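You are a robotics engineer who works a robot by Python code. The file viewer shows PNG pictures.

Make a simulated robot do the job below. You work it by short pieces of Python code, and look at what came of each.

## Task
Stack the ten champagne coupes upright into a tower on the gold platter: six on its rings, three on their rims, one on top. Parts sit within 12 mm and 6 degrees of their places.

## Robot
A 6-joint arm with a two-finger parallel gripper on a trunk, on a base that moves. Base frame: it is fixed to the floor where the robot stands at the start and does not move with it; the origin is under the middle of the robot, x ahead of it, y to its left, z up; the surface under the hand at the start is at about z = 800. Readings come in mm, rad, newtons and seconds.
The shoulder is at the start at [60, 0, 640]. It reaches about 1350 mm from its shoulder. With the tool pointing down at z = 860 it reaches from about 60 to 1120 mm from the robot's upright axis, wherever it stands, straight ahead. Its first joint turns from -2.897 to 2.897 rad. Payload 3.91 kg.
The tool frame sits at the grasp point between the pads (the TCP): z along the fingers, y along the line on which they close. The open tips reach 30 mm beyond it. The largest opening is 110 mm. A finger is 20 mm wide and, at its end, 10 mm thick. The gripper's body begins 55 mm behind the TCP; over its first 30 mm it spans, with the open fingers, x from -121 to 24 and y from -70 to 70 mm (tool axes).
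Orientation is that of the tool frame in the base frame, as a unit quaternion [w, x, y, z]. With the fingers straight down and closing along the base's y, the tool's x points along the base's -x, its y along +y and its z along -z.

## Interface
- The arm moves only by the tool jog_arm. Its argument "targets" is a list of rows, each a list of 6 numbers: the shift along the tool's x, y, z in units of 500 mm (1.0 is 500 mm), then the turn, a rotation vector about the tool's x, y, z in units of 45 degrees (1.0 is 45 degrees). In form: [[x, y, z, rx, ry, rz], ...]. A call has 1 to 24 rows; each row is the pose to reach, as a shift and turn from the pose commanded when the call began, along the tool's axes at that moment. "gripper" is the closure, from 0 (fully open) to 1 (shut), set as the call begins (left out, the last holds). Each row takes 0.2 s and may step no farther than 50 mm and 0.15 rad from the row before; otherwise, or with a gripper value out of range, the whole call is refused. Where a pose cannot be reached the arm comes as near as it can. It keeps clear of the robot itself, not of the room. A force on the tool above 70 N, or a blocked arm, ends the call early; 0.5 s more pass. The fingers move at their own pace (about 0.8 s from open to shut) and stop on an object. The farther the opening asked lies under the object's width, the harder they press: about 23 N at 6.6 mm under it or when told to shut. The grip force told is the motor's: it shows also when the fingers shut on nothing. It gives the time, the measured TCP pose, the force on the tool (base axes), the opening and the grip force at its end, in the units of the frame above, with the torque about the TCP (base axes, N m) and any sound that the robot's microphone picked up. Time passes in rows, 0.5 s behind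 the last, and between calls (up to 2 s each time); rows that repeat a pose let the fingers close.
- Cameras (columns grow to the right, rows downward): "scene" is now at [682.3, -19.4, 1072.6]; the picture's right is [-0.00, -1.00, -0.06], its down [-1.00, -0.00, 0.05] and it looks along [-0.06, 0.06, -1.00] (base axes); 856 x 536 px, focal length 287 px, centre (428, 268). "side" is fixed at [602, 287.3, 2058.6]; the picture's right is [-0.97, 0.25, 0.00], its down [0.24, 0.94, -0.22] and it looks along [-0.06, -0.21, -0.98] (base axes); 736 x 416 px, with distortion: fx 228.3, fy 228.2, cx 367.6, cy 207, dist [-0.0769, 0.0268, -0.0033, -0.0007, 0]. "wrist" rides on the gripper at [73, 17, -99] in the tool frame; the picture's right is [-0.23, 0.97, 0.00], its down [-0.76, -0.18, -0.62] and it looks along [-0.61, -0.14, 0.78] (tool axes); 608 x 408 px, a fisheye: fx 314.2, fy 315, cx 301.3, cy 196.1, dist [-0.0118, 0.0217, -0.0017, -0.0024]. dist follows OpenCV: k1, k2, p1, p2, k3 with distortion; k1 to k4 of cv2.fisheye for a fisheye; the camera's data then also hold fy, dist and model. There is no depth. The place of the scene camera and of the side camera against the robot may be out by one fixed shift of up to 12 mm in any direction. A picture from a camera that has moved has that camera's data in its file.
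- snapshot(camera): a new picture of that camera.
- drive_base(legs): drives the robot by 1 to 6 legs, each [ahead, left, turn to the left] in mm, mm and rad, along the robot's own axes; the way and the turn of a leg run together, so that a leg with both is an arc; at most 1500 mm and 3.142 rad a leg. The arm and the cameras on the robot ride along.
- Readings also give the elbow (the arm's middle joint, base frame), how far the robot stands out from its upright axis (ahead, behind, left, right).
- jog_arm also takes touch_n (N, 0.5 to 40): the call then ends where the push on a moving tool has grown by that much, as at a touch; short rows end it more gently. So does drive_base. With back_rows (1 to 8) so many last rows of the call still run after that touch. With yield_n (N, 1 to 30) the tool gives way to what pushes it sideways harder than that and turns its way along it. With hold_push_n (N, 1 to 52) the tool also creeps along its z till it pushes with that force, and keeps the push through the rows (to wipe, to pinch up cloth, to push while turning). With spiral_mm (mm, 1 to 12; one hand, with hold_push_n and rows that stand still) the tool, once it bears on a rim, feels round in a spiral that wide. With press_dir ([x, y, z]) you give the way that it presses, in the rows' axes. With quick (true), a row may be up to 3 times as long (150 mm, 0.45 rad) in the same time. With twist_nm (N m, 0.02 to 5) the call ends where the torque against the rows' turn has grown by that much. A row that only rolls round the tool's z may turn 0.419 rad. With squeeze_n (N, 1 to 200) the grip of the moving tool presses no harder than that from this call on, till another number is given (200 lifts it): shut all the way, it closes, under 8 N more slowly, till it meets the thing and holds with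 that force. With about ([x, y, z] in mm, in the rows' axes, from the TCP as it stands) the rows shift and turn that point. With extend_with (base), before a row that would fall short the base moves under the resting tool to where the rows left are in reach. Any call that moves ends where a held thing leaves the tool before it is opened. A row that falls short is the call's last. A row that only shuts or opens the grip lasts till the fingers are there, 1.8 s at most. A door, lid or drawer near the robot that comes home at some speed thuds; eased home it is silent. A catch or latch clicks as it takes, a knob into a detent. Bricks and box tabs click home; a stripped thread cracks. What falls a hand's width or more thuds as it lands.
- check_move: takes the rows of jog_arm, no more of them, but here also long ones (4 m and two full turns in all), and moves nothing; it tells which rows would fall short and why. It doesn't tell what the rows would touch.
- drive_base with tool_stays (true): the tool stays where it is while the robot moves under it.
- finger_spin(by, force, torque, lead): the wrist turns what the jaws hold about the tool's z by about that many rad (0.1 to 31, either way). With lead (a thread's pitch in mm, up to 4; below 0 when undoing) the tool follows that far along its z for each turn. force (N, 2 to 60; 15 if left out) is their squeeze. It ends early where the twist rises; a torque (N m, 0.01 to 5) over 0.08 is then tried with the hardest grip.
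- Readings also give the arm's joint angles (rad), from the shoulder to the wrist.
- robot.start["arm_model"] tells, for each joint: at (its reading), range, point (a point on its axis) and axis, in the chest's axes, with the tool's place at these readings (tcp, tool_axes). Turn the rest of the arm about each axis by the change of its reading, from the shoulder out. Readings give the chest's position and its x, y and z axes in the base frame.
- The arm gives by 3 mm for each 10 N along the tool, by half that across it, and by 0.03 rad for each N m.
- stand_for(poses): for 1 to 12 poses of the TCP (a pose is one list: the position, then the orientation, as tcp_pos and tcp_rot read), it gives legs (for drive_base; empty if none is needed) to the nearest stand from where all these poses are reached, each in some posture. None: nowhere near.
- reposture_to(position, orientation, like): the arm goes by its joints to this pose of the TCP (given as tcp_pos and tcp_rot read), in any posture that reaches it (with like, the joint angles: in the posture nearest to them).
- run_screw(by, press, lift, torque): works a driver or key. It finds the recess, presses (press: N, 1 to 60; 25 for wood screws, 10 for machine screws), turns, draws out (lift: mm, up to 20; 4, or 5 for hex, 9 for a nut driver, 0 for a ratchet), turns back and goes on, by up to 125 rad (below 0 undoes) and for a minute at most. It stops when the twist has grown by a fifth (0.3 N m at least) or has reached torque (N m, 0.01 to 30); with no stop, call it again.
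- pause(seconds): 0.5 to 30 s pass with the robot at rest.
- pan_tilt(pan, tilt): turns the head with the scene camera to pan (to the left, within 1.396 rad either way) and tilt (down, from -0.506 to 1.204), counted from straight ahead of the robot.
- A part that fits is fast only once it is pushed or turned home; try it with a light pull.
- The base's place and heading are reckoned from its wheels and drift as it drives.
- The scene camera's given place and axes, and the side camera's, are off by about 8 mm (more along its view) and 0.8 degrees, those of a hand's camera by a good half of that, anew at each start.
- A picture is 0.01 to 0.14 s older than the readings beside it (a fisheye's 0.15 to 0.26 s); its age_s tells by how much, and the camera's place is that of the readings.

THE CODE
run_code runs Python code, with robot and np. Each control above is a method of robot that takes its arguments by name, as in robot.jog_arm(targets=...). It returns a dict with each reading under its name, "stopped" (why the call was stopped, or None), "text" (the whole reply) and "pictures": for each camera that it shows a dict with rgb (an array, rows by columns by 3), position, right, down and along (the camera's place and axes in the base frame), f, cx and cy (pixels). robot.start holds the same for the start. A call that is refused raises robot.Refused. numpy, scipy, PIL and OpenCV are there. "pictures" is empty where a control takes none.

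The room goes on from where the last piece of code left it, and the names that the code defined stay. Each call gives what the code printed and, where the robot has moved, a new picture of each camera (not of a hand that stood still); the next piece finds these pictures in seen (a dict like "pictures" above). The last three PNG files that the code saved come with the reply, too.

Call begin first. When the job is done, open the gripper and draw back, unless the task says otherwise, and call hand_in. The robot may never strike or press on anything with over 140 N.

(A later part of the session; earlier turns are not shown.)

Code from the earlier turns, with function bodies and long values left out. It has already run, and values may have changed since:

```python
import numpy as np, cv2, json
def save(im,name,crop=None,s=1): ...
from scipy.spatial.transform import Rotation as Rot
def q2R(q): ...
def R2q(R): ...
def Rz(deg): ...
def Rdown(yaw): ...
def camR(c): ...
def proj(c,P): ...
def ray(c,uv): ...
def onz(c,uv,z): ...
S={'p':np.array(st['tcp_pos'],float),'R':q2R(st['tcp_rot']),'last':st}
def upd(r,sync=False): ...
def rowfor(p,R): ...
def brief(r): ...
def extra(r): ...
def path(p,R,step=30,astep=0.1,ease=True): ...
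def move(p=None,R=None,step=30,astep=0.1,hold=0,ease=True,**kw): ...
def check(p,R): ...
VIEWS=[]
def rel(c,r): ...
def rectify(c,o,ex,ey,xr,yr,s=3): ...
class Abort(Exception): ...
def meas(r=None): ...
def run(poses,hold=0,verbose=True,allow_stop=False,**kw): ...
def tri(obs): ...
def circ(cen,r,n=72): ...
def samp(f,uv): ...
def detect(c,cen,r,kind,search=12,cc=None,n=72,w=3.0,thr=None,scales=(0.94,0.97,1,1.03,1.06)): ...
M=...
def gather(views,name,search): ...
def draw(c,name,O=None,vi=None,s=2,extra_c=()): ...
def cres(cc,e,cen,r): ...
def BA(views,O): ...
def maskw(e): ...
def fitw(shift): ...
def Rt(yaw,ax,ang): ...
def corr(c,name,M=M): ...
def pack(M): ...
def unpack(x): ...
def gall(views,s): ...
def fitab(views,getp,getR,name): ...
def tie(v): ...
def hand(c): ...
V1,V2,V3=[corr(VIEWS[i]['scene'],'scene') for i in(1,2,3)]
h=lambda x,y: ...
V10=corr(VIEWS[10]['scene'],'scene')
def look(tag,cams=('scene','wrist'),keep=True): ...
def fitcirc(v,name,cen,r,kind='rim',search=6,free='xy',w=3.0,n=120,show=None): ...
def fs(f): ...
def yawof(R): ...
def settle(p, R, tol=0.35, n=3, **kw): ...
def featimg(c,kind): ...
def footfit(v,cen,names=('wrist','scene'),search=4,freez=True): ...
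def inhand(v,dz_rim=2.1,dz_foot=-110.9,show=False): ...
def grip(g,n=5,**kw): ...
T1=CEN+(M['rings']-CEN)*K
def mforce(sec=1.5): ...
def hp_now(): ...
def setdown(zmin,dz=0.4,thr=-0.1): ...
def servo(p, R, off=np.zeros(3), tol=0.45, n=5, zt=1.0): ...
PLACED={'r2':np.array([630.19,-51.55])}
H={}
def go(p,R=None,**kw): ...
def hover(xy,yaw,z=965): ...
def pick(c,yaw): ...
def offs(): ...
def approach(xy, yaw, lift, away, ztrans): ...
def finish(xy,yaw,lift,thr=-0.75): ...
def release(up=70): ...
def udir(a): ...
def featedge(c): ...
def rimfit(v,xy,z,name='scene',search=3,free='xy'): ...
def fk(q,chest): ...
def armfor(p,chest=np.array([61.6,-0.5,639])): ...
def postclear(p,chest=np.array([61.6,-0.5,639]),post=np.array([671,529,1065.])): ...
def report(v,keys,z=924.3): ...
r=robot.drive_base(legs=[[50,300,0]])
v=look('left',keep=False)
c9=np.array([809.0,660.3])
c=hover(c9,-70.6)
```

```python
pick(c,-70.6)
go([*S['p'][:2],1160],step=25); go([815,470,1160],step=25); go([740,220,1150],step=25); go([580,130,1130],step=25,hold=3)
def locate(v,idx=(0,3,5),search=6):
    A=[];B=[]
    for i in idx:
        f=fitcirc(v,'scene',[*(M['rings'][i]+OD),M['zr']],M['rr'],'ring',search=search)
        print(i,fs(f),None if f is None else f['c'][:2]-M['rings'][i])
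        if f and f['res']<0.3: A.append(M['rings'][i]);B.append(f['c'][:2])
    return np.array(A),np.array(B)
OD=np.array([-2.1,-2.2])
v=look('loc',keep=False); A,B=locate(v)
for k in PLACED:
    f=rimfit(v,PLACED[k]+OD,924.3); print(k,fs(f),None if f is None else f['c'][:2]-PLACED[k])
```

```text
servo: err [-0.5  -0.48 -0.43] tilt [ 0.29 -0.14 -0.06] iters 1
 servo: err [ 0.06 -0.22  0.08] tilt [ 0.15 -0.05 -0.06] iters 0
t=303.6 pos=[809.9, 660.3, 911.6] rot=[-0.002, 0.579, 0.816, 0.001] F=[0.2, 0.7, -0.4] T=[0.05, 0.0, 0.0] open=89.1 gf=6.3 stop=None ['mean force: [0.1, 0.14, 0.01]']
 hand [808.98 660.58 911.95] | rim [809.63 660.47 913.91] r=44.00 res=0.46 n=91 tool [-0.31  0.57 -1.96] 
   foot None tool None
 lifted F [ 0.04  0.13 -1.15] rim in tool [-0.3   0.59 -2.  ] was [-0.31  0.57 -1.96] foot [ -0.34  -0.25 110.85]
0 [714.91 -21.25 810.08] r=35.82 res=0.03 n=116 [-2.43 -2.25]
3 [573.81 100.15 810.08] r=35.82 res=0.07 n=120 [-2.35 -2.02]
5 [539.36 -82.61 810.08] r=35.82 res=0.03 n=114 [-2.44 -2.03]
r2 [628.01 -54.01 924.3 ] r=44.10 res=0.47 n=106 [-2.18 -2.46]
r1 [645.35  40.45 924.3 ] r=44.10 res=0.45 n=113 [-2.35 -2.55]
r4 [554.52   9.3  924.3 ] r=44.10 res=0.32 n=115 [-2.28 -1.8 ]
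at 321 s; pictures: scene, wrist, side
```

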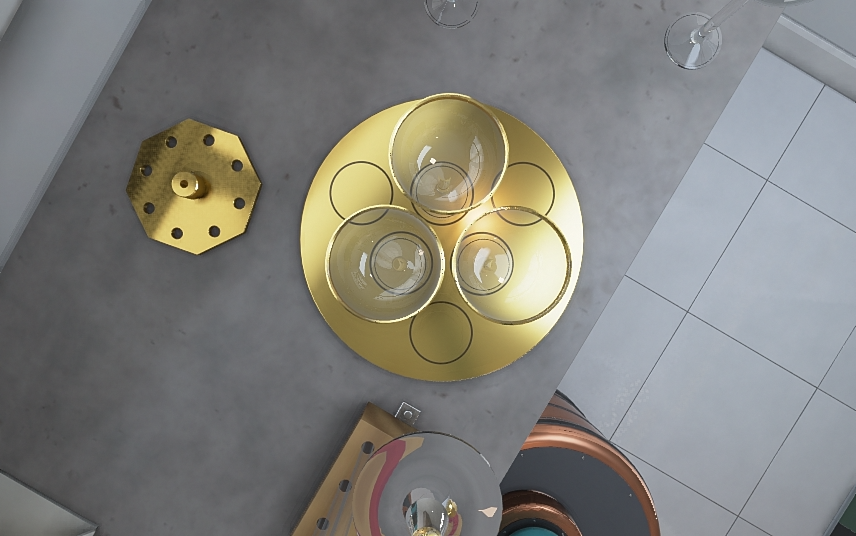

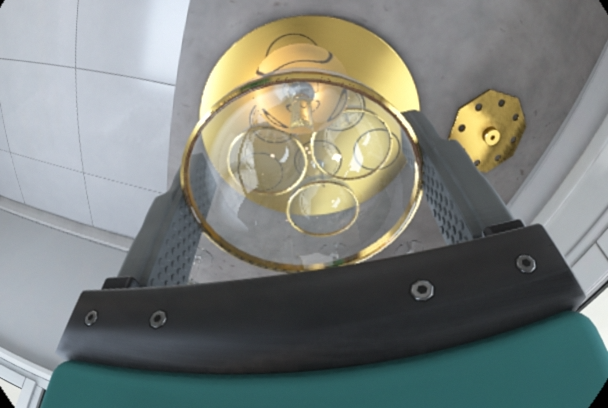

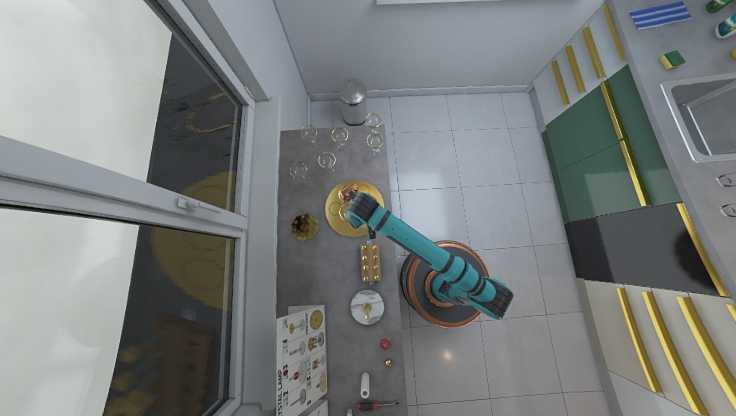

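```python
OD=np.array([-2.38,-2.1])
approach(T1[3]+OD,-70.6,10,6*udir(109.4),1070)
```

```text
servo: err [ 0.27  0.32 -0.02] tilt [ 0.23  0.03 -0.06] iters 1
 servo: err [ 0.28  0.22 -0.26] tilt [-0.17 -0.07 -0.06] iters 1
 F [ 0.21  0.04 -1.29]
at 331 s; pictures: scene, wrist, side
```

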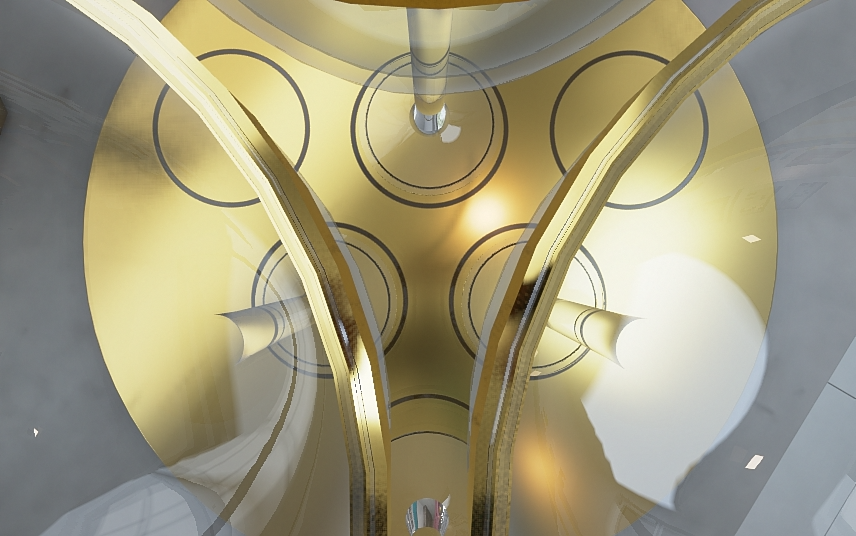

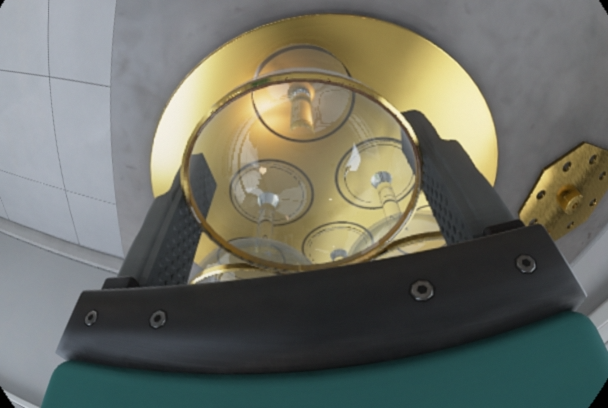

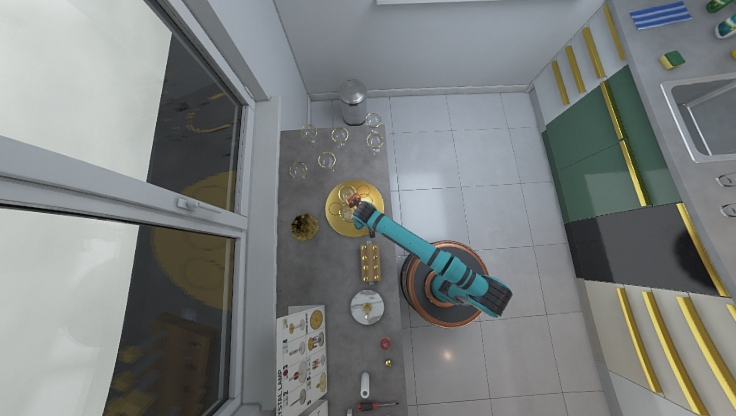

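```python
finish(T1[3]+OD,-70.6,10)
release()
go([*S['p'][:2],1230],step=30)
go([520,400,1250],Rdown(-20),astep=0.12); go([536,597,1250],Rdown(0),hold=2)
r=robot.drive_base(legs=[[-100,-600,0]]); print(r['text']); upd(r,True)
mforce(1)
go([520,-60,1180],Rdown(0),hold=3)
v=look('loc2',keep=False); A,B=locate(v,(0,5))
for k in PLACED:
    f=rimfit(v,PLACED[k]+OD,924.3,search=6); print(k,fs(f),None if f is None else f['c'][:2]-PLACED[k])
f=rimfit(v,T1[3]+OD,924.3,search=6); print('r3',fs(f),f['c'][:2]-T1[3])
for i in(0,1,2,3,4,6):
    f=fitcirc(v,'scene',[*(M['cups'][i]+OD),M['zc']],M['rc'],search=8); print(i,fs(f),None if f is None else f['c'][:2]-M['cups'][i])
```

```text
servo: err [ 0.12  0.2  -0.75] tilt [-0.17 -0.07 -0.08] iters 0
  cmd z 923.15 hand [573.3  103.97 923.47] F [ 0.12 -0.04 -1.27]
  cmd z 922.75 hand [573.29 103.97 923.47] F [ 0.08  0.1  -1.35]
  cmd z 922.35 hand [572.9  103.67 922.57] F [ 0.   -0.27 -1.44]
  cmd z 921.95 hand [572.9  103.67 922.57] F [-0.02 -0.48 -1.1 ]
  cmd z 921.55 hand [572.9  103.67 922.57] F [ 0.23  0.02 -1.37]
  cmd z 921.15 hand [572.3  104.38 921.69] F [-0.05  0.17 -0.87]
  cmd z 920.75 hand [572.3  104.38 921.69] F [-0.04 -0.03 -1.05]
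  cmd z 920.35 hand [572.81 104.38 921.59] F [-0.45 -0.24  1.01]
 axis at [572.92 103.89] target [572.66 103.28] lift 9.640455325832477
t=350.3 pos=[573.1, 103.6, 920.0] rot=[0.0, 0.578, 0.816, 0.0] F=[0.4, 0.2, -0.3] T=[-0.03, 0.0, 0.03] open=106.0 gf=0.0 stop=None ['mean force: [-0.18, 0.07, -0.14]']
t=354.1 pos=[571.5, 104.4, 990.8] rot=[0.0, 0.578, 0.816, 0.0] F=[-0.3, 0.2, -0.2] T=[0.02, 0.02, -0.01] open=106.0 gf=0.0 stop=None []
time: 366.8
tcp_pos: [446.5, 14.3, 1250.5]
tcp_rot: [0.003, -0.002, 1.0, 0.001]
wrist_force: [-0.3, 0.2, 0.3]
ft_torque: [0.03, -0.01, 0.01]
opening: 106.0
gripper_force: 0.1
joint angles: [0.002, -0.284, 0.0, 1.499, 0.002, 1.92, 0.0]
elbow: [-52.6, 13.0, 1225.0]
robot x, y, heading: [6.9, 9.8, 0.007]
stands out: [564.0, 305.0, 305.0, 305.0]
chest position: [69.0, 11.7, 638.9]
chest axes: [[1.0, 0.008, -0.0015], [-0.008, 1.0, -0.0002], [0.0015, 0.0003, 1.0]]
head pan, tilt: [0.0, 0.002]
0 [721.94 -15.08 810.08] r=35.82 res=0.05 n=117 [4.6  3.93]
5 [546.43 -76.51 810.08] r=35.82 res=0.05 n=115 [4.63 4.07]
r2 [635.13 -47.96 924.3 ] r=44.10 res=0.21 n=110 [4.94 3.59]
r1 [652.47  46.42 924.3 ] r=44.10 res=0.12 n=115 [4.77 3.42]
r4 [561.63  14.81 924.3 ] r=44.10 res=0.29 n=106 [4.83 3.71]
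r3 [579.76 110.09 924.3 ] r=44.10 res=0.25 n=112 [4.73 4.7 ]
0 None None
1 [ 418.19 -314.11  914.1 ] r=43.95 res=0.23 n=118 [4.32 3.75]
2 [ 598.76 -395.44  914.1 ] r=43.95 res=0.29 n=118 [4.07 3.77]
3 None None
4 [ 700.05 -265.01  914.1 ] r=43.95 res=0.19 n=120 [4.47 3.85]
6 [ 861.71 -245.93  914.1 ] r=43.95 res=0.16 n=82 [4.44 3.84]
at 370 s; pictures: scene, wrist, side
```

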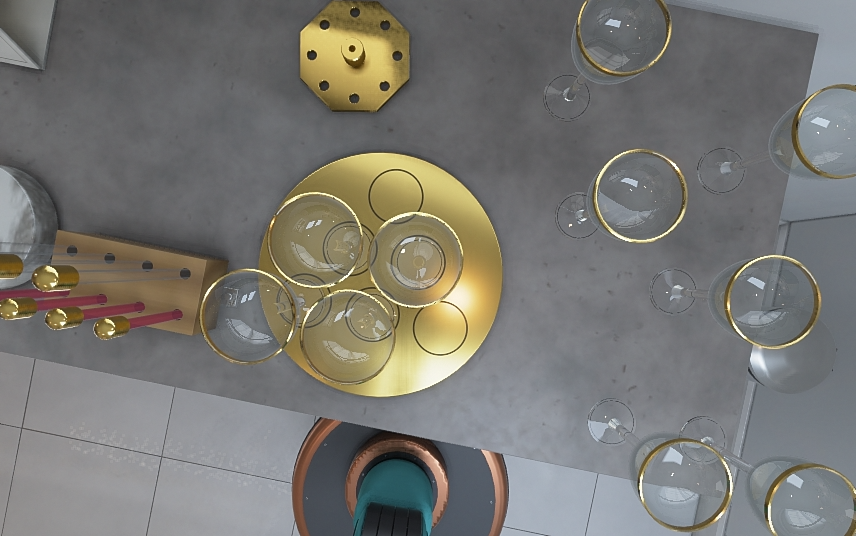

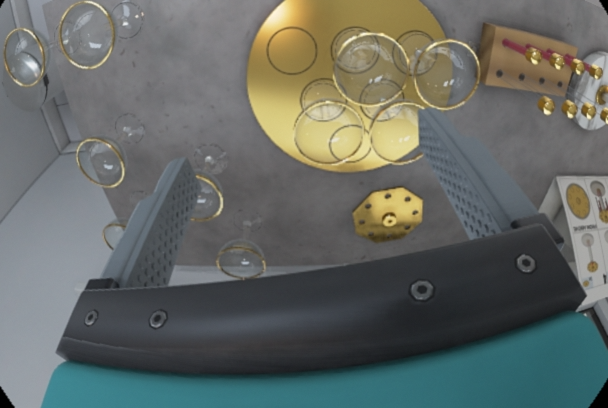

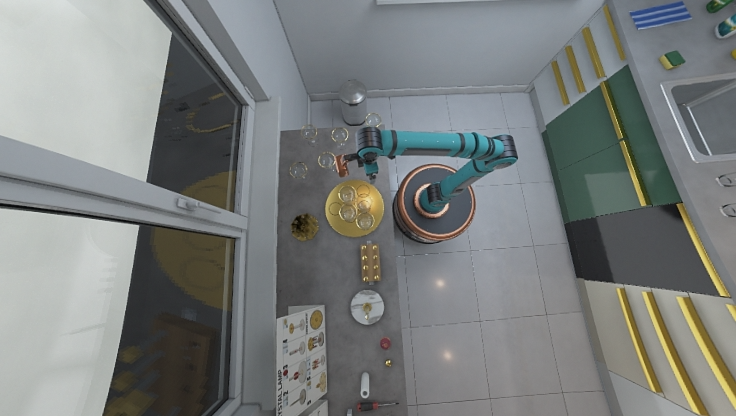

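```python
OD=np.array([4.6,4.0]); PLACED['r3']=T1[3]+[0.1,0.7]
nrm=np.r_[udir(-10.7),0]; alg=np.r_[udir(79.3),0]
def line2(c,uv):
    d=ray(c,[uv])[0]; return np.array([c['position']@nrm,c['position'][2]]),np.array([d@nrm,d[2]])
def isect(L):
    A=np.zeros((2,2));b=np.zeros(2)
    for p,d in L:
        d=d/np.linalg.norm(d);Mx=np.eye(2)-np.outer(d,d);A+=Mx;b+=Mx@p
    return np.linalg.solve(A,b)
V9=corr(VIEWS[9]['scene'],'scene')
print('sill top front',isect([line2(V3,h(1645,540)),line2(V9,h(880,354))]))
print('sill corner',*tri([(V10,h(1318,360)),(corr(VIEWS[13]['scene'],'scene'),h(1160,1050))]))
print('counter back',np.array([947,-587,0])@nrm,'coupe6',np.r_[M['cups'][6],0]@nrm,'coupe3',np.r_[M['cups'][3],0]@nrm)
```

```text
sill top front [ 811.63 1046.09]
sill corner [ 880.01 -686.9   928.29] [array([-7.3, -1.3]), array([-0.6,  8.4])]
counter back 1039.5206215581375 coupe6 888.7388160931919 coupe3 832.2043063530423
at 370 s; pictures: none, as the robot has not moved
```

```python
go([730,-230,1090],Rdown(-10.7),hold=3); va=look('s1',keep=False)
go([810,-245,1090],Rdown(-10.7),hold=3); vb=look('s2',keep=False)
save(np.vstack([va['scene']['rgb'][:330],vb['scene']['rgb'][:330]]),'a.png',None,1.5)
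```

```text
at 376 s; pictures: scene, wrist, side, a.png
```

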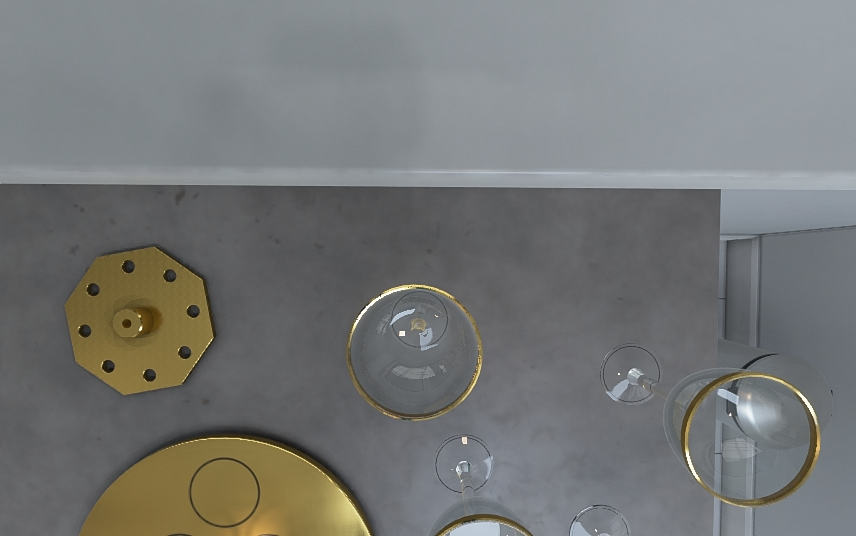

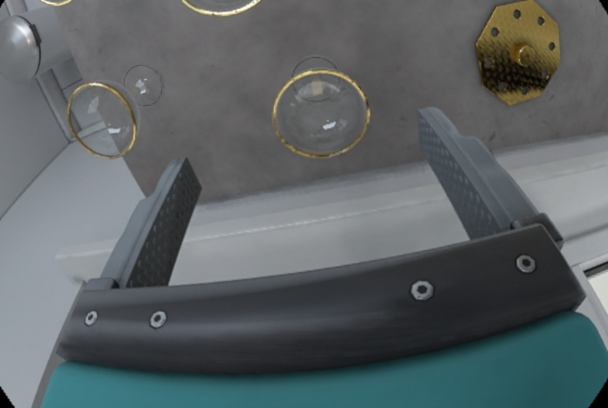

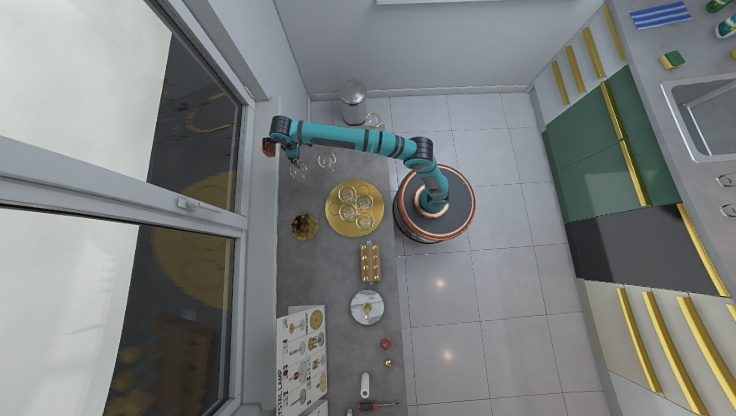

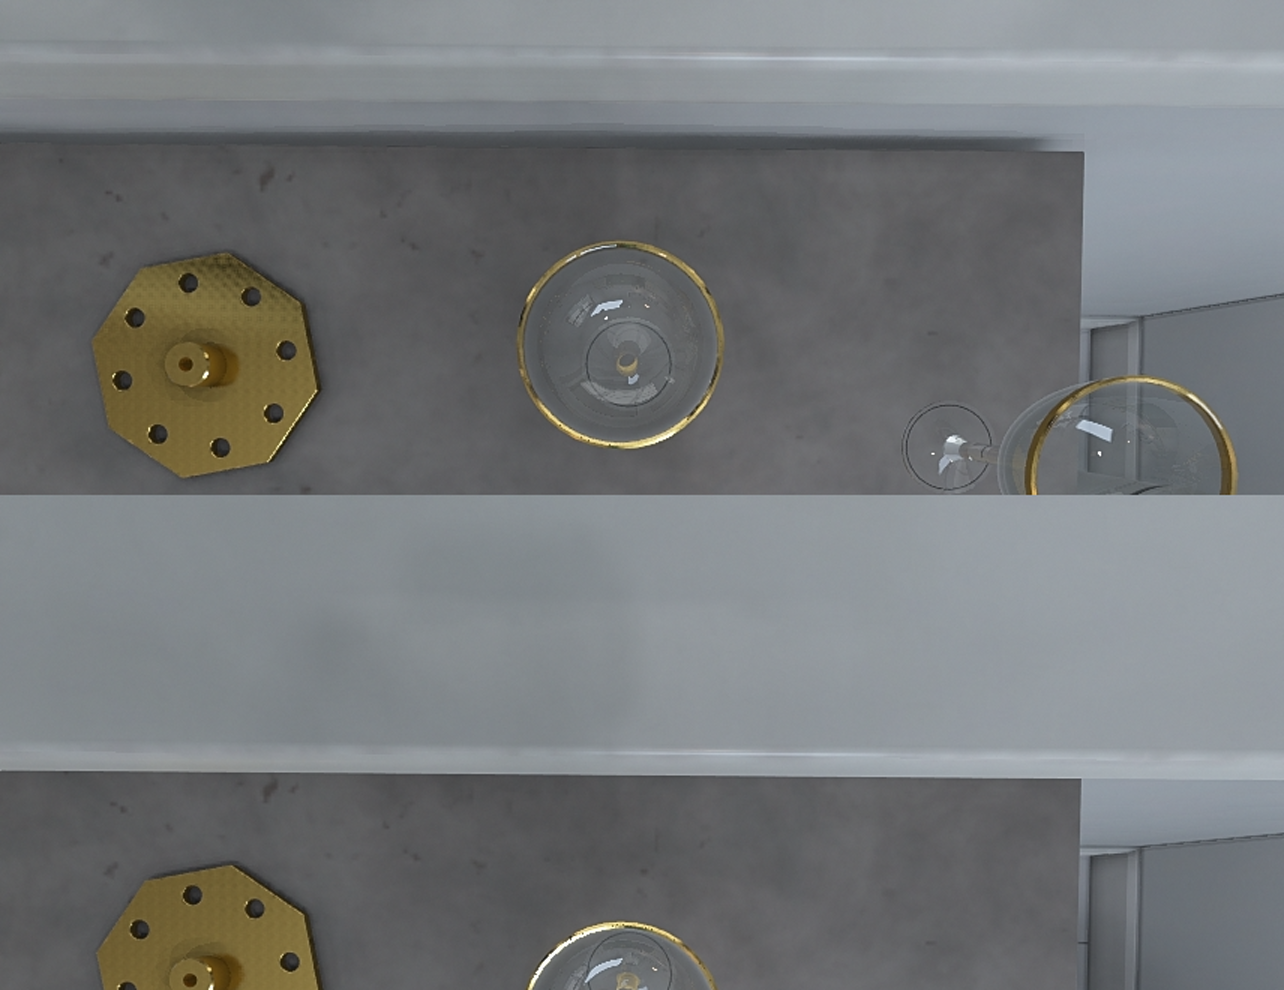

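```python
c6=M['cups'][6]+[4.4,3.85]
go([810,-245,1090],Rdown(-100.7),astep=0.12)
go([*c6,1030],Rdown(-100.7))
c=hover(c6,-100.7)
pick(c,-100.7)
go([*S['p'][:2],1070],step=20)
go([770,-90,1070],Rdown(-10.7),astep=0.08,step=25)
approach(T1[0]+OD,-10.7,10,6*udir(-10.7),1070)
```

```text
hover rim [ 861.81 -246.46  914.1 ] r=44.30 res=0.36 n=105 
   foot [ 861.73 -246.15  801.11] r=29.60 res=0.12 n=220
 servo: err [-0.26  0.24  0.25] tilt [-0.04  0.09  0.16] iters 1
 servo: err [-0.25  0.24 -0.15] tilt [-0.04  0.08  0.16] iters 0
t=393.2 pos=[862.3, -246.6, 912.2] rot=[-0.003, 0.769, 0.639, 0.0] F=[0.5, 0.2, -0.6] T=[-0.01, -0.03, 0.02] open=89.4 gf=6.3 stop=None ['mean force: [-0.01, -0.15, -0.06]']
 hand [ 862.22 -246.32  911.73] | rim [ 862.89 -246.38  913.92] r=44.00 res=0.37 n=91 tool [ 0.07  0.66 -2.19] 
   foot None tool None
 lifted F [ 0.09  0.14 -1.33] rim in tool [ 0.07  0.64 -2.18] was [ 0.07  0.66 -2.19] foot [ -0.3   -0.1  110.63]
 servo: err [ 0.17 -0.66 -0.18] tilt [ 0.16  0.06 -0.16] iters 1
 servo: err [-0.03 -0.33  0.26] tilt [-0.3  -0.14  0.26] iters 1
 F [ 0.08  0.   -1.19]
at 417 s; pictures: scene, wrist, side
```

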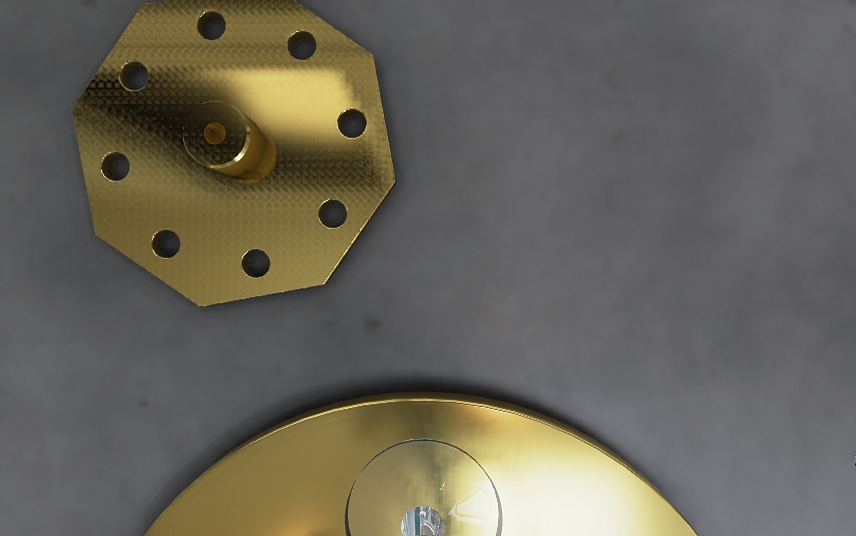

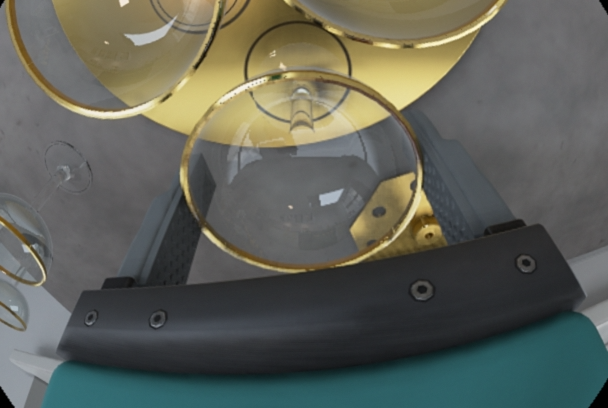

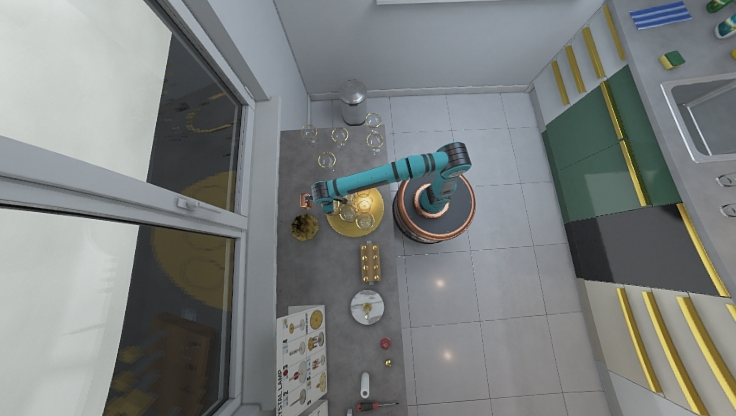

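```python
finish(T1[0]+OD,-10.7,10)
release()
go([*S['p'][:2],1040],step=25)
c3=M['cups'][3]+[4.2,3.8]
go([*c3,1040],Rdown(-100.7),astep=0.1)
c=hover(c3,-100.7)
pick(c,-100.7)
go([*S['p'][:2],1070],step=20)
go([560,-140,1070],Rdown(-130.7),astep=0.08,step=25)
approach(T1[5]+OD,-130.7,10,6*udir(-130.7),1070)
```

```text
servo: err [ 0.13  0.36 -0.17] tilt [-0.26 -0.1   0.23] iters 2
  cmd z 922.93 hand [725.1  -15.   922.87] F [-0.17  0.11 -1.38]
  cmd z 922.53 hand [725.1  -15.   922.87] F [ 0.07  0.2  -1.29]
  cmd z 922.13 hand [725.11 -14.9  922.16] F [ 0.05 -0.11 -1.25]
  cmd z 921.73 hand [725.1  -14.9  921.89] F [ 0.06  0.12 -0.41]
 axis at [725.3  -15.15] target [725.28 -15.63] lift 10.167569375911057
t=429.7 pos=[725.0, -14.2, 921.2] rot=[0.0, 0.092, 0.996, -0.001] F=[0.7, -0.3, 0.2] T=[0.01, -0.02, -0.01] open=105.6 gf=0.1 stop=None ['mean force: [0.19, 0.1, 0.21]']
t=433.6 pos=[724.4, -16.0, 992.3] rot=[0.0, 0.092, 0.996, -0.001] F=[0.0, 0.6, 0.0] T=[-0.02, 0.02, -0.01] open=105.6 gf=0.1 stop=None []
 hover rim [ 764.73 -458.15  914.1 ] r=44.30 res=0.25 n=103 
   foot [ 764.33 -457.56  801.6 ] r=29.60 res=0.25 n=224
 servo: err [ 0.42  0.24 -0.04] tilt [-0.18  0.14 -0.05] iters 1
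 servo: err [ 0.08  0.07 -0.2 ] tilt [ 0.27 -0.4  -0.05] iters 5
t=455.1 pos=[764.8, -455.8, 912.1] rot=[0.0, 0.77, 0.638, 0.0] F=[-0.8, -0.1, -0.2] T=[-0.01, 0.03, 0.02] open=89.2 gf=6.3 stop=None ['mean force: [-0.04, -0.07, -0.15]']
 hand [ 764.93 -457.27  912.01] | rim [ 765.6  -457.09  914.05] r=44.00 res=0.30 n=92 tool [ 0.3   0.63 -2.03] 
   foot None tool None
 lifted F [-0.09 -0.02 -1.38] rim in tool [ 0.29  0.6  -2.  ] was [ 0.3   0.63 -2.03] foot [ -0.47  -0.61 110.91]
 servo: err [-0.03  0.36 -0.09] tilt [ 0.13 -0.13  0.18] iters 1
 servo: err [-0.13  0.57 -0.3 ] tilt [ 0.14 -0.13  0.18] iters 1
 F [-0.05 -0.1  -1.26]
at 478 s; pictures: scene, wrist, side
```

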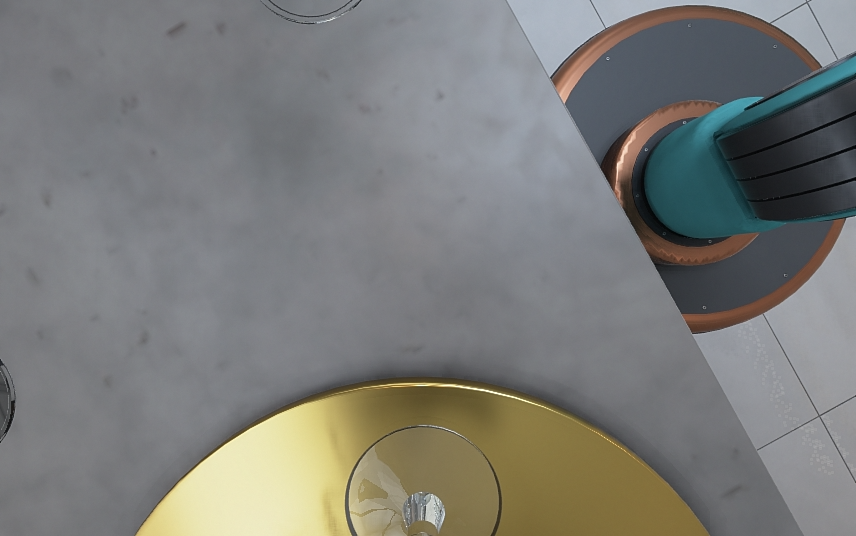

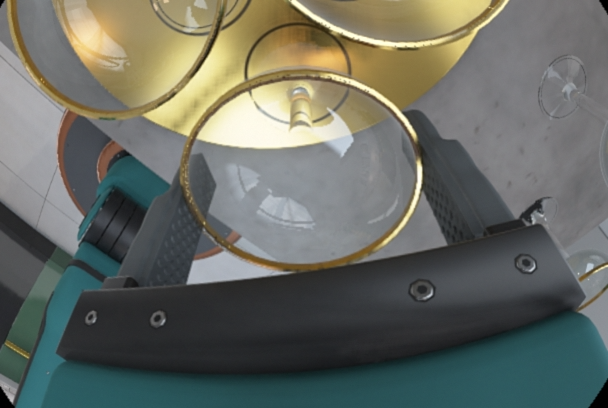

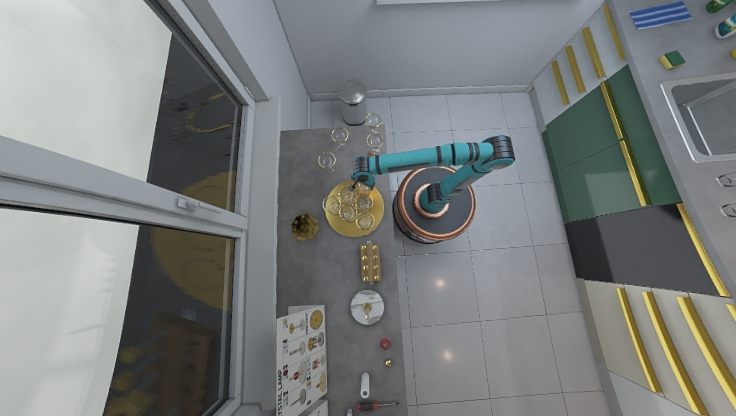

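```python
finish(T1[5]+OD,-130.7,10)
release()
go([*S['p'][:2],1120],step=25)
go([505,5,1150],Rdown(0),hold=3,astep=0.12)
v=look('tier1')
R1={}
for i in range(6):
    f=rimfit(v,T1[i]+OD,924.3); g=rimfit(v,T1[i]+OD,924.3,free='xyz'); R1[i]=f['c'][:2]
    print(i,fs(f),'vs aim',f['c'][:2]-T1[i]-OD,'vs ring',f['c'][:2]-M['rings'][i]-OD,'z',g['c'][2])
save(draw(v['scene'],'scene',extra_c=[([*R1[i],924.3],44.1) for i in range(6)]),'a.png',(450,130,1270,950))
```

```text
servo: err [ 0.2  -0.19  0.14] tilt [ 0.15 -0.07 -0.32] iters 3
  cmd z 923.21 hand [544.76 -79.11 923.66] F [-0.02  0.19 -1.14]
  cmd z 922.81 hand [544.76 -79.11 923.66] F [ 0.02 -0.14 -1.29]
  cmd z 922.41 hand [544.36 -79.21 922.86] F [ 0.08 -0.12 -1.43]
  cmd z 922.01 hand [544.56 -78.71 922.36] F [-0.05  0.1  -1.37]
  cmd z 921.61 hand [544.46 -78.71 922.36] F [-0.08 -0.08 -1.51]
  cmd z 921.21 hand [543.96 -79.11 921.96] F [-0.02 -0.11 -1.13]
  cmd z 920.81 hand [544.88 -79.22 921.97] F [-0.08  0.02 -0.11]
 axis at [544.73 -78.98] target [544.17 -79.17] lift 9.960022350555732
t=496.8 pos=[545.5, -78.3, 921.6] rot=[-0.001, 0.91, 0.414, 0.001] F=[-0.1, 0.5, -0.9] T=[-0.02, 0.01, -0.03] open=106.7 gf=0.1 stop=None ['mean force: [0.27, -0.01, -0.2]']
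t=500.7 pos=[544.1, -79.0, 990.6] rot=[-0.001, 0.91, 0.414, 0.001] F=[1.3, -0.1, 0.1] T=[0.01, -0.01, -0.01] open=106.7 gf=0.1 stop=None []
0 [726.05 -15.47 924.3 ] r=44.10 res=0.29 n=119 vs aim [0.76 0.16] vs ring [ 4.11 -0.47] z 925.191574780079
1 [652.78  46.52 924.3 ] r=44.10 res=0.19 n=115 vs aim [ 0.23 -0.36] vs ring [1.34 0.93] z 924.4443790898802
2 [634.75 -47.75 924.3 ] r=44.10 res=0.74 n=117 vs aim [-0.07 -0.34] vs ring [ 0.49 -1.95] z 921.7425220156385
3 [580.08 109.76 924.3 ] r=44.10 res=0.27 n=112 vs aim [0.44 0.38] vs ring [-0.69  3.59] z 923.9932537428881
4 [561.79  14.93 924.3 ] r=44.10 res=0.39 n=113 vs aim [-0.15 -0.16] vs ring [-1.82  0.15] z 921.9981195849184
5 [545.25 -78.39 924.3 ] r=44.10 res=0.40 n=120 vs aim [1.08 0.78] vs ring [-1.14 -1.8 ] z 922.6978500932527
at 509 s; pictures: scene, wrist, side, a.png
```

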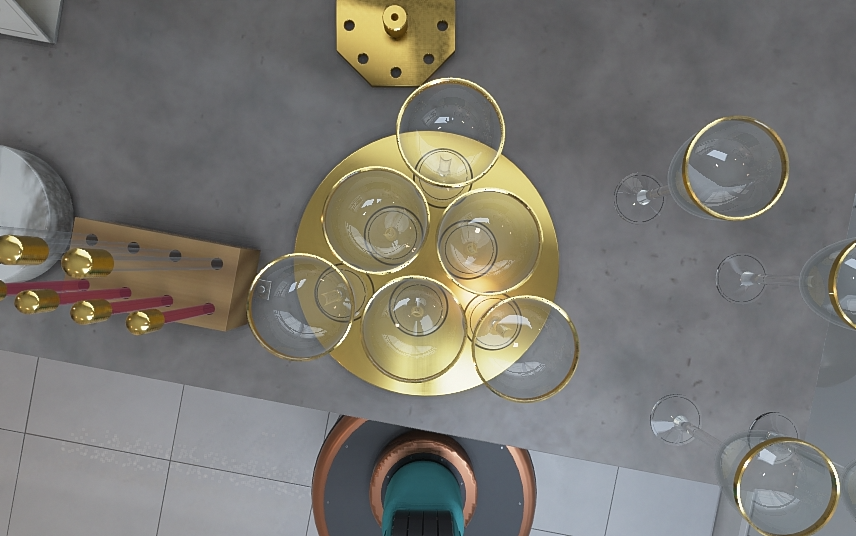

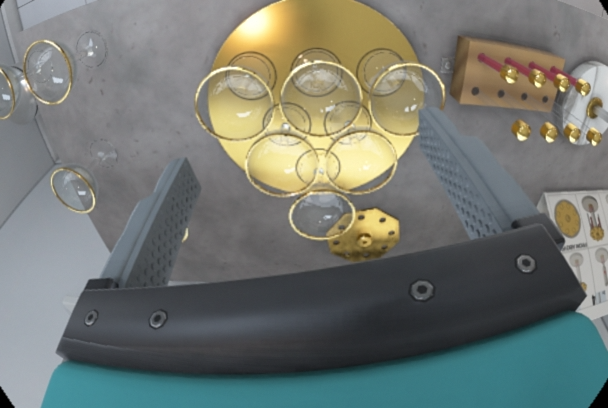

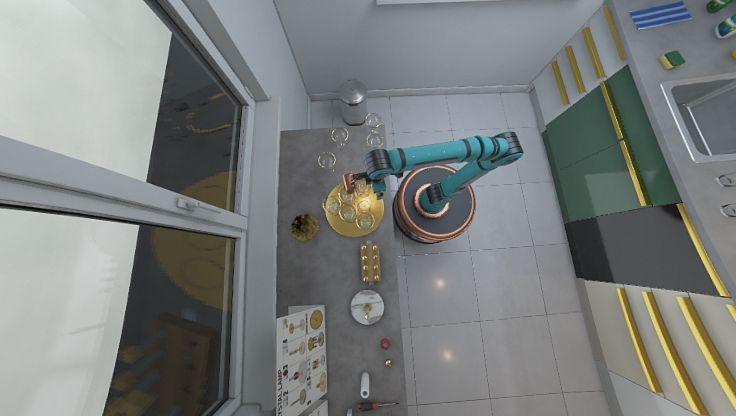

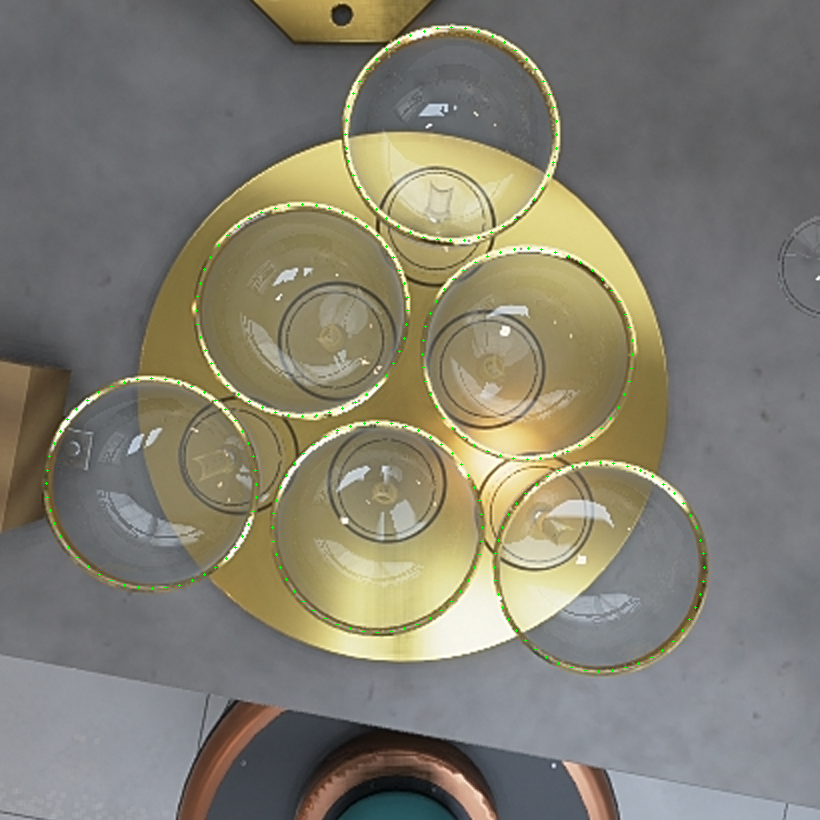

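```python
T2=[np.mean([R1[i] for i in t],0) for t in((0,1,2),(1,3,4),(2,4,5))]
print(T2,[np.linalg.norm(T2[a]-T2[b]) for a,b in((0,1),(0,2),(1,2))])
c4=M['cups'][4]+[4.45,3.85]
go([*c4,1060],Rdown(-10.7),astep=0.1)
c=hover(c4,-10.7)
pick(c,-10.7)
go([*S['p'][:2],1110],step=20)
approach(T2[0],-10.7,128,[0,0],1110)
v=look('t2a',keep=False)
save(v['wrist']['rgb'],'a.png',(130,0,480,290),3)
```

```text
[array([671.19,  -5.57]), array([598.22,  57.07]), array([580.59, -37.07])] [np.float64(96.17208244615308), np.float64(95.91775958209008), np.float64(95.77544228397909)]
 hover rim [ 700.57 -264.48  914.1 ] r=44.30 res=0.30 n=90 
   foot [ 699.76 -264.77  800.98] r=29.60 res=0.21 n=192
 servo: err [-0.11  0.62 -0.1 ] tilt [ 0.1   0.17 -0.11] iters 2
 servo: err [ 0.31 -0.32  0.08] tilt [ 0.07 -0.26 -0.1 ] iters 1
t=526.3 pos=[699.6, -264.7, 913.0] rot=[0.0, 0.094, 0.996, -0.001] F=[1.1, 0.0, -0.6] T=[-0.02, 0.0, 0.04] open=89.7 gf=6.4 stop=None ['mean force: [0.01, 0.02, -0.04]']
 hand [ 699.82 -264.97  912.09] | rim [ 699.38 -264.26  914.31] r=44.00 res=0.46 n=83 tool [ 0.56  0.61 -2.22] 
   foot None tool None
 lifted F [ 0.09  0.07 -1.3 ] rim in tool [ 0.53  0.61 -2.09] was [ 0.56  0.61 -2.22] foot [  0.36   0.53 110.99]
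 servo: err [-0.57 -0.37 -0.63] tilt [-0.24 -0.1  -0.1 ] iters 1
 servo: err [-0.43 -0.46  0.49] tilt [ 0.25 -0.14 -0.1 ] iters 2
 F [-0.1   0.15 -1.13]
at 546 s; pictures: scene, wrist, side, a.png
```

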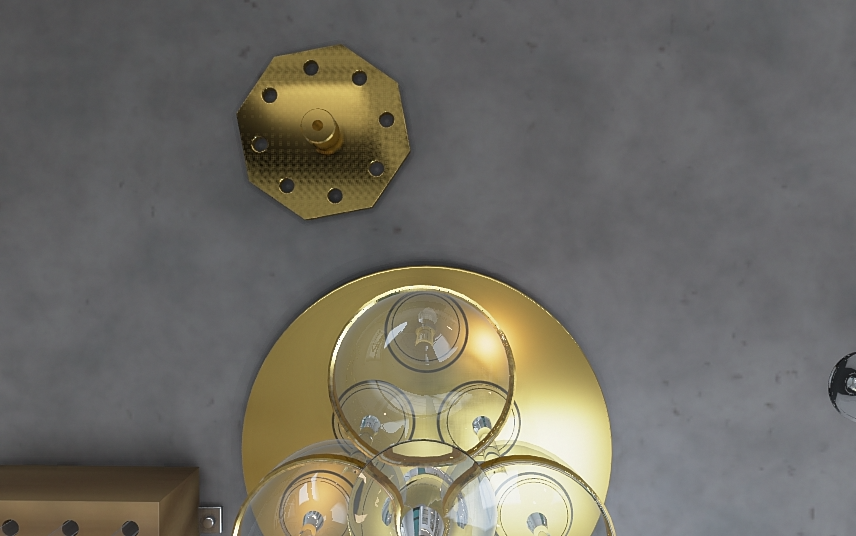

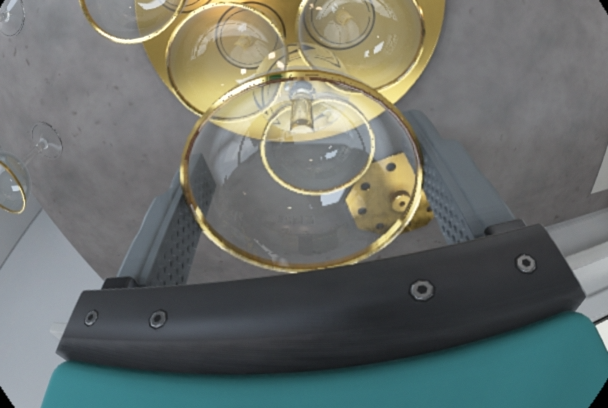

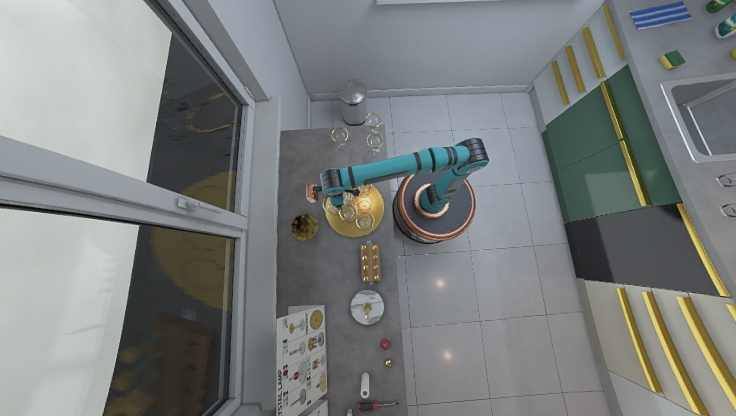

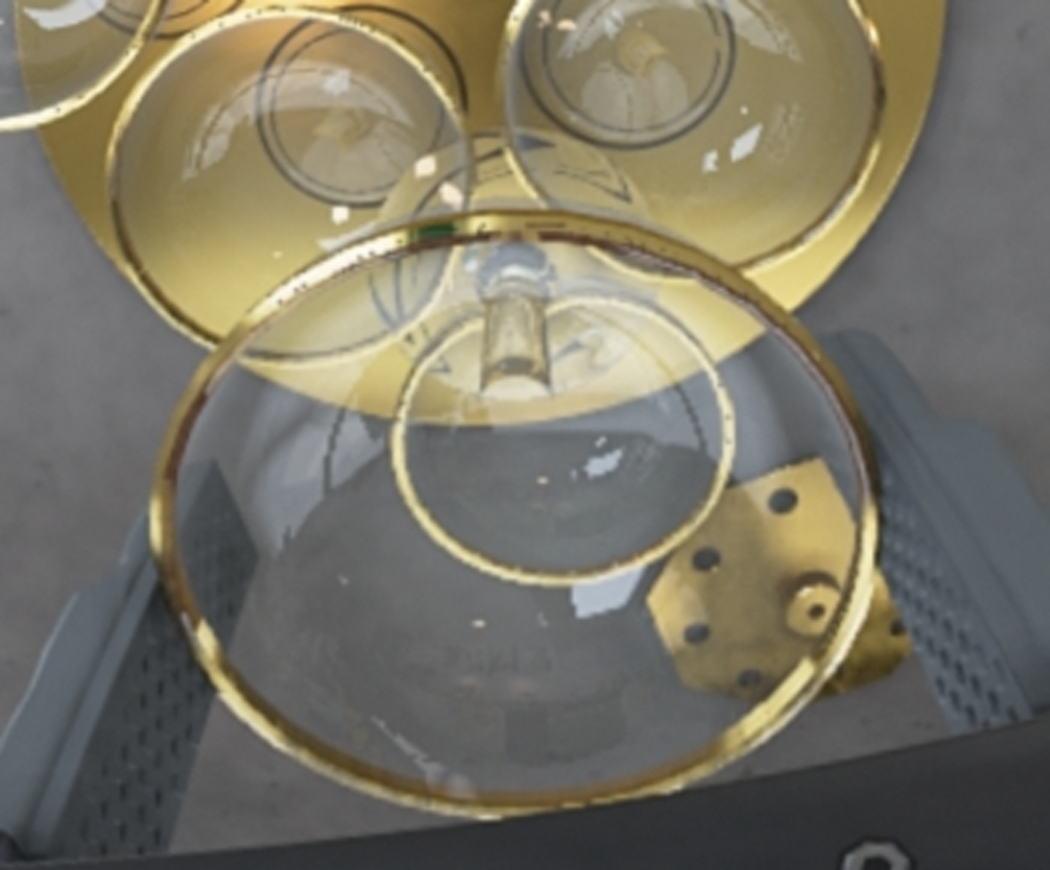

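```python
def finish2(xy,yaw,lift,below=4,thr=-0.7):
    R=Rdown(yaw); zc=H['z']+lift; off=offs(); xy=np.array(xy,float)
    hp,hR=hp_now(); S['p']=hp.copy()
    move([*(xy-(hR@off)[:2]),zc+4],R,step=1.5,ease=False,hold=2,touch_n=3,verbose=False)
    hp,hR=servo([*xy,zc+3.5],R,off,tol=0.5,zt=0.9)
    move([*S['p'][:2],zc+1.5],step=0.5,ease=False,hold=1,verbose=False)
    setdown(zc-below,dz=0.3,thr=thr)
    hp,hR=hp_now(); print(' axis at',(hp+hR@off)[:2],'target',xy,'lift',hp[2]-H['z'],'F',mforce(3))
finish2(T2[0],-10.7,127.5,below=6)
```

```text
servo: err [ 0.37 -0.16  0.39] tilt [ 0.25 -0.14 -0.1 ] iters 2
  cmd z 1041.09 hand [ 672.03   -6.12 1040.88] F [ 0.05 -0.19 -1.46]
  cmd z 1040.79 hand [ 672.03   -6.02 1040.28] F [ 0.12  0.05 -1.16]
  cmd z 1040.49 hand [ 672.03   -6.04 1040.28] F [-0.14 -0.17 -1.24]
  cmd z 1040.19 hand [ 672.13   -5.93 1039.68] F [ 0.    0.12 -1.27]
  cmd z 1039.89 hand [ 671.93   -6.84 1039.18] F [-0.09  0.08 -1.39]
  cmd z 1039.59 hand [ 671.93   -6.82 1039.18] F [-0.08 -0.22 -1.26]
  cmd z 1039.29 hand [ 671.93   -6.84 1039.18] F [ 0.   -0.02 -1.2 ]
  cmd z 1038.99 hand [ 672.23   -5.74 1038.58] F [ 0.04 -0.12 -1.38]
  cmd z 1038.69 hand [ 672.23   -5.72 1038.58] F [-0.31  0.09 -1.2 ]
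  cmd z 1038.39 hand [ 672.13   -6.64 1037.98] F [-0.13 -0.06 -1.34]
  cmd z 1038.09 hand [ 672.13   -6.45 1037.97] F [0.19 0.13 0.25]
 axis at [671.86  -5.88] target [671.19  -5.57] lift 125.87869374324589 F [0.24 0.03 0.49]
at 573 s; pictures: scene, wrist, side
```

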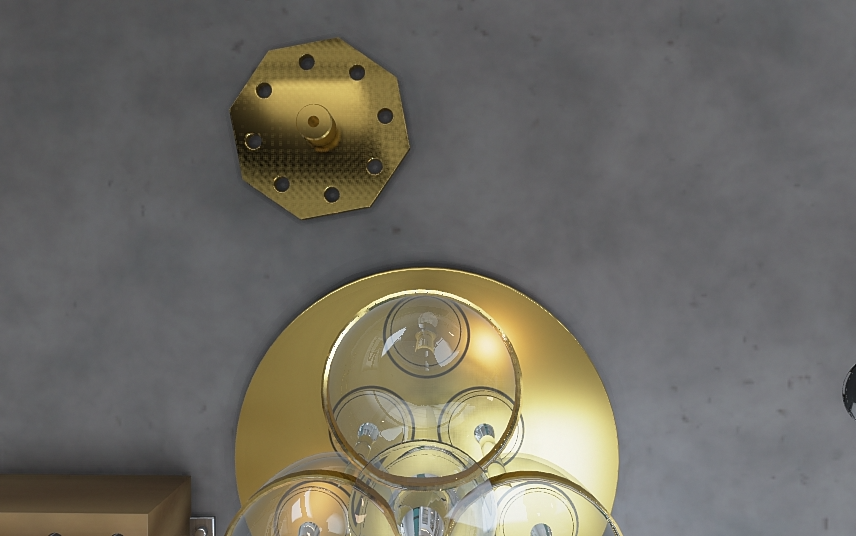

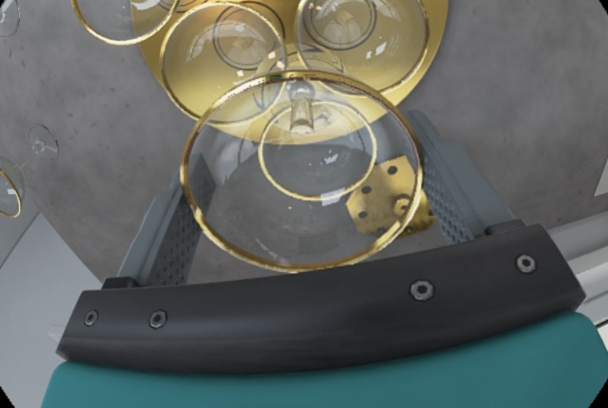

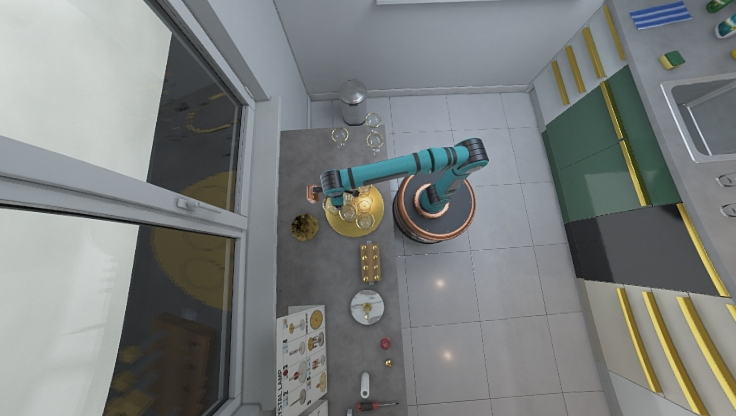

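```python
release(80)
go([560,-5,1230],Rdown(0),hold=3,astep=0.12)
v=look('t2a_chk')
R2={}
f=rimfit(v,T2[0],1040.3); R2[0]=f['c'][:2]; print('t2 0',fs(f),f['c'][:2]-T2[0])
for i in range(6):
    f=rimfit(v,R1[i],924.3,search=1); print(i,fs(f),f['c'][:2]-R1[i])
save(v['scene']['rgb'],'a.png',(280,120,580,440),3)
c2=M['cups'][2]+[4.1,3.8]
go([*c2,1140],Rdown(-70.6),astep=0.1); go([*c2,1030])
c=hover(c2,-70.6)
pick(c,-70.6)
```

```text
t=574.6 pos=[671.2, -6.9, 1037.3] rot=[0.001, 0.093, 0.996, 0.001] F=[-0.9, 0.0, -0.6] T=[0.01, -0.03, -0.03] open=105.9 gf=0.1 stop=None ['mean force: [0.36, 0.45, -0.06]']
t=578.8 pos=[671.8, -6.2, 1118.0] rot=[0.001, 0.093, 0.996, 0.001] F=[0.0, -0.4, -0.6] T=[0.02, 0.03, 0.02] open=105.9 gf=0.2 stop=None []
t2 0 [ 673.01   -5.87 1040.3 ] r=44.10 res=0.57 n=109 [ 1.82 -0.31]
0 [726.17 -15.4  924.3 ] r=44.10 res=0.21 n=109 [0.12 0.07]
1 [652.41  46.45 924.3 ] r=44.10 res=0.26 n=103 [-0.37 -0.08]
2 [634.95 -47.71 924.3 ] r=44.10 res=0.37 n=95 [0.2  0.04]
3 [580.01 109.89 924.3 ] r=44.10 res=0.22 n=105 [-0.07  0.13]
4 [562.04  14.96 924.3 ] r=44.10 res=0.32 n=111 [0.26 0.03]
5 [545.48 -78.5  924.3 ] r=44.10 res=0.31 n=120 [ 0.23 -0.11]
 hover rim [ 599.14 -395.47  914.1 ] r=44.30 res=0.30 n=117 
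   foot [ 598.79 -395.27  801.22] r=29.60 res=0.16 n=218
 servo: err [ 0.15  0.26 -0.24] tilt [-0.04  0.15 -0.19] iters 1
 servo: err [-0.18 -0.37  0.42] tilt [ 0.19 -0.25  0.29] iters 1
t=600.7 pos=[599.4, -395.4, 911.3] rot=[-0.001, 0.576, 0.818, 0.001] F=[0.7, 0.2, -0.5] T=[0.0, 0.0, -0.04] open=89.9 gf=6.5 stop=None ['mean force: [-0.15, 0.01, -0.17]']
 hand [ 598.68 -395.58  911.55] | rim [ 599.31 -395.46  913.52] r=44.00 res=0.30 n=91 tool [-0.1   0.63 -1.97] 
   foot None tool None
 lifted F [ 0.03 -0.01 -1.33] rim in tool [-0.1   0.58 -1.94] was [-0.1   0.63 -1.97] foot [  0.25   0.12 110.45]
at 606 s; pictures: scene, wrist, side, a.png
```

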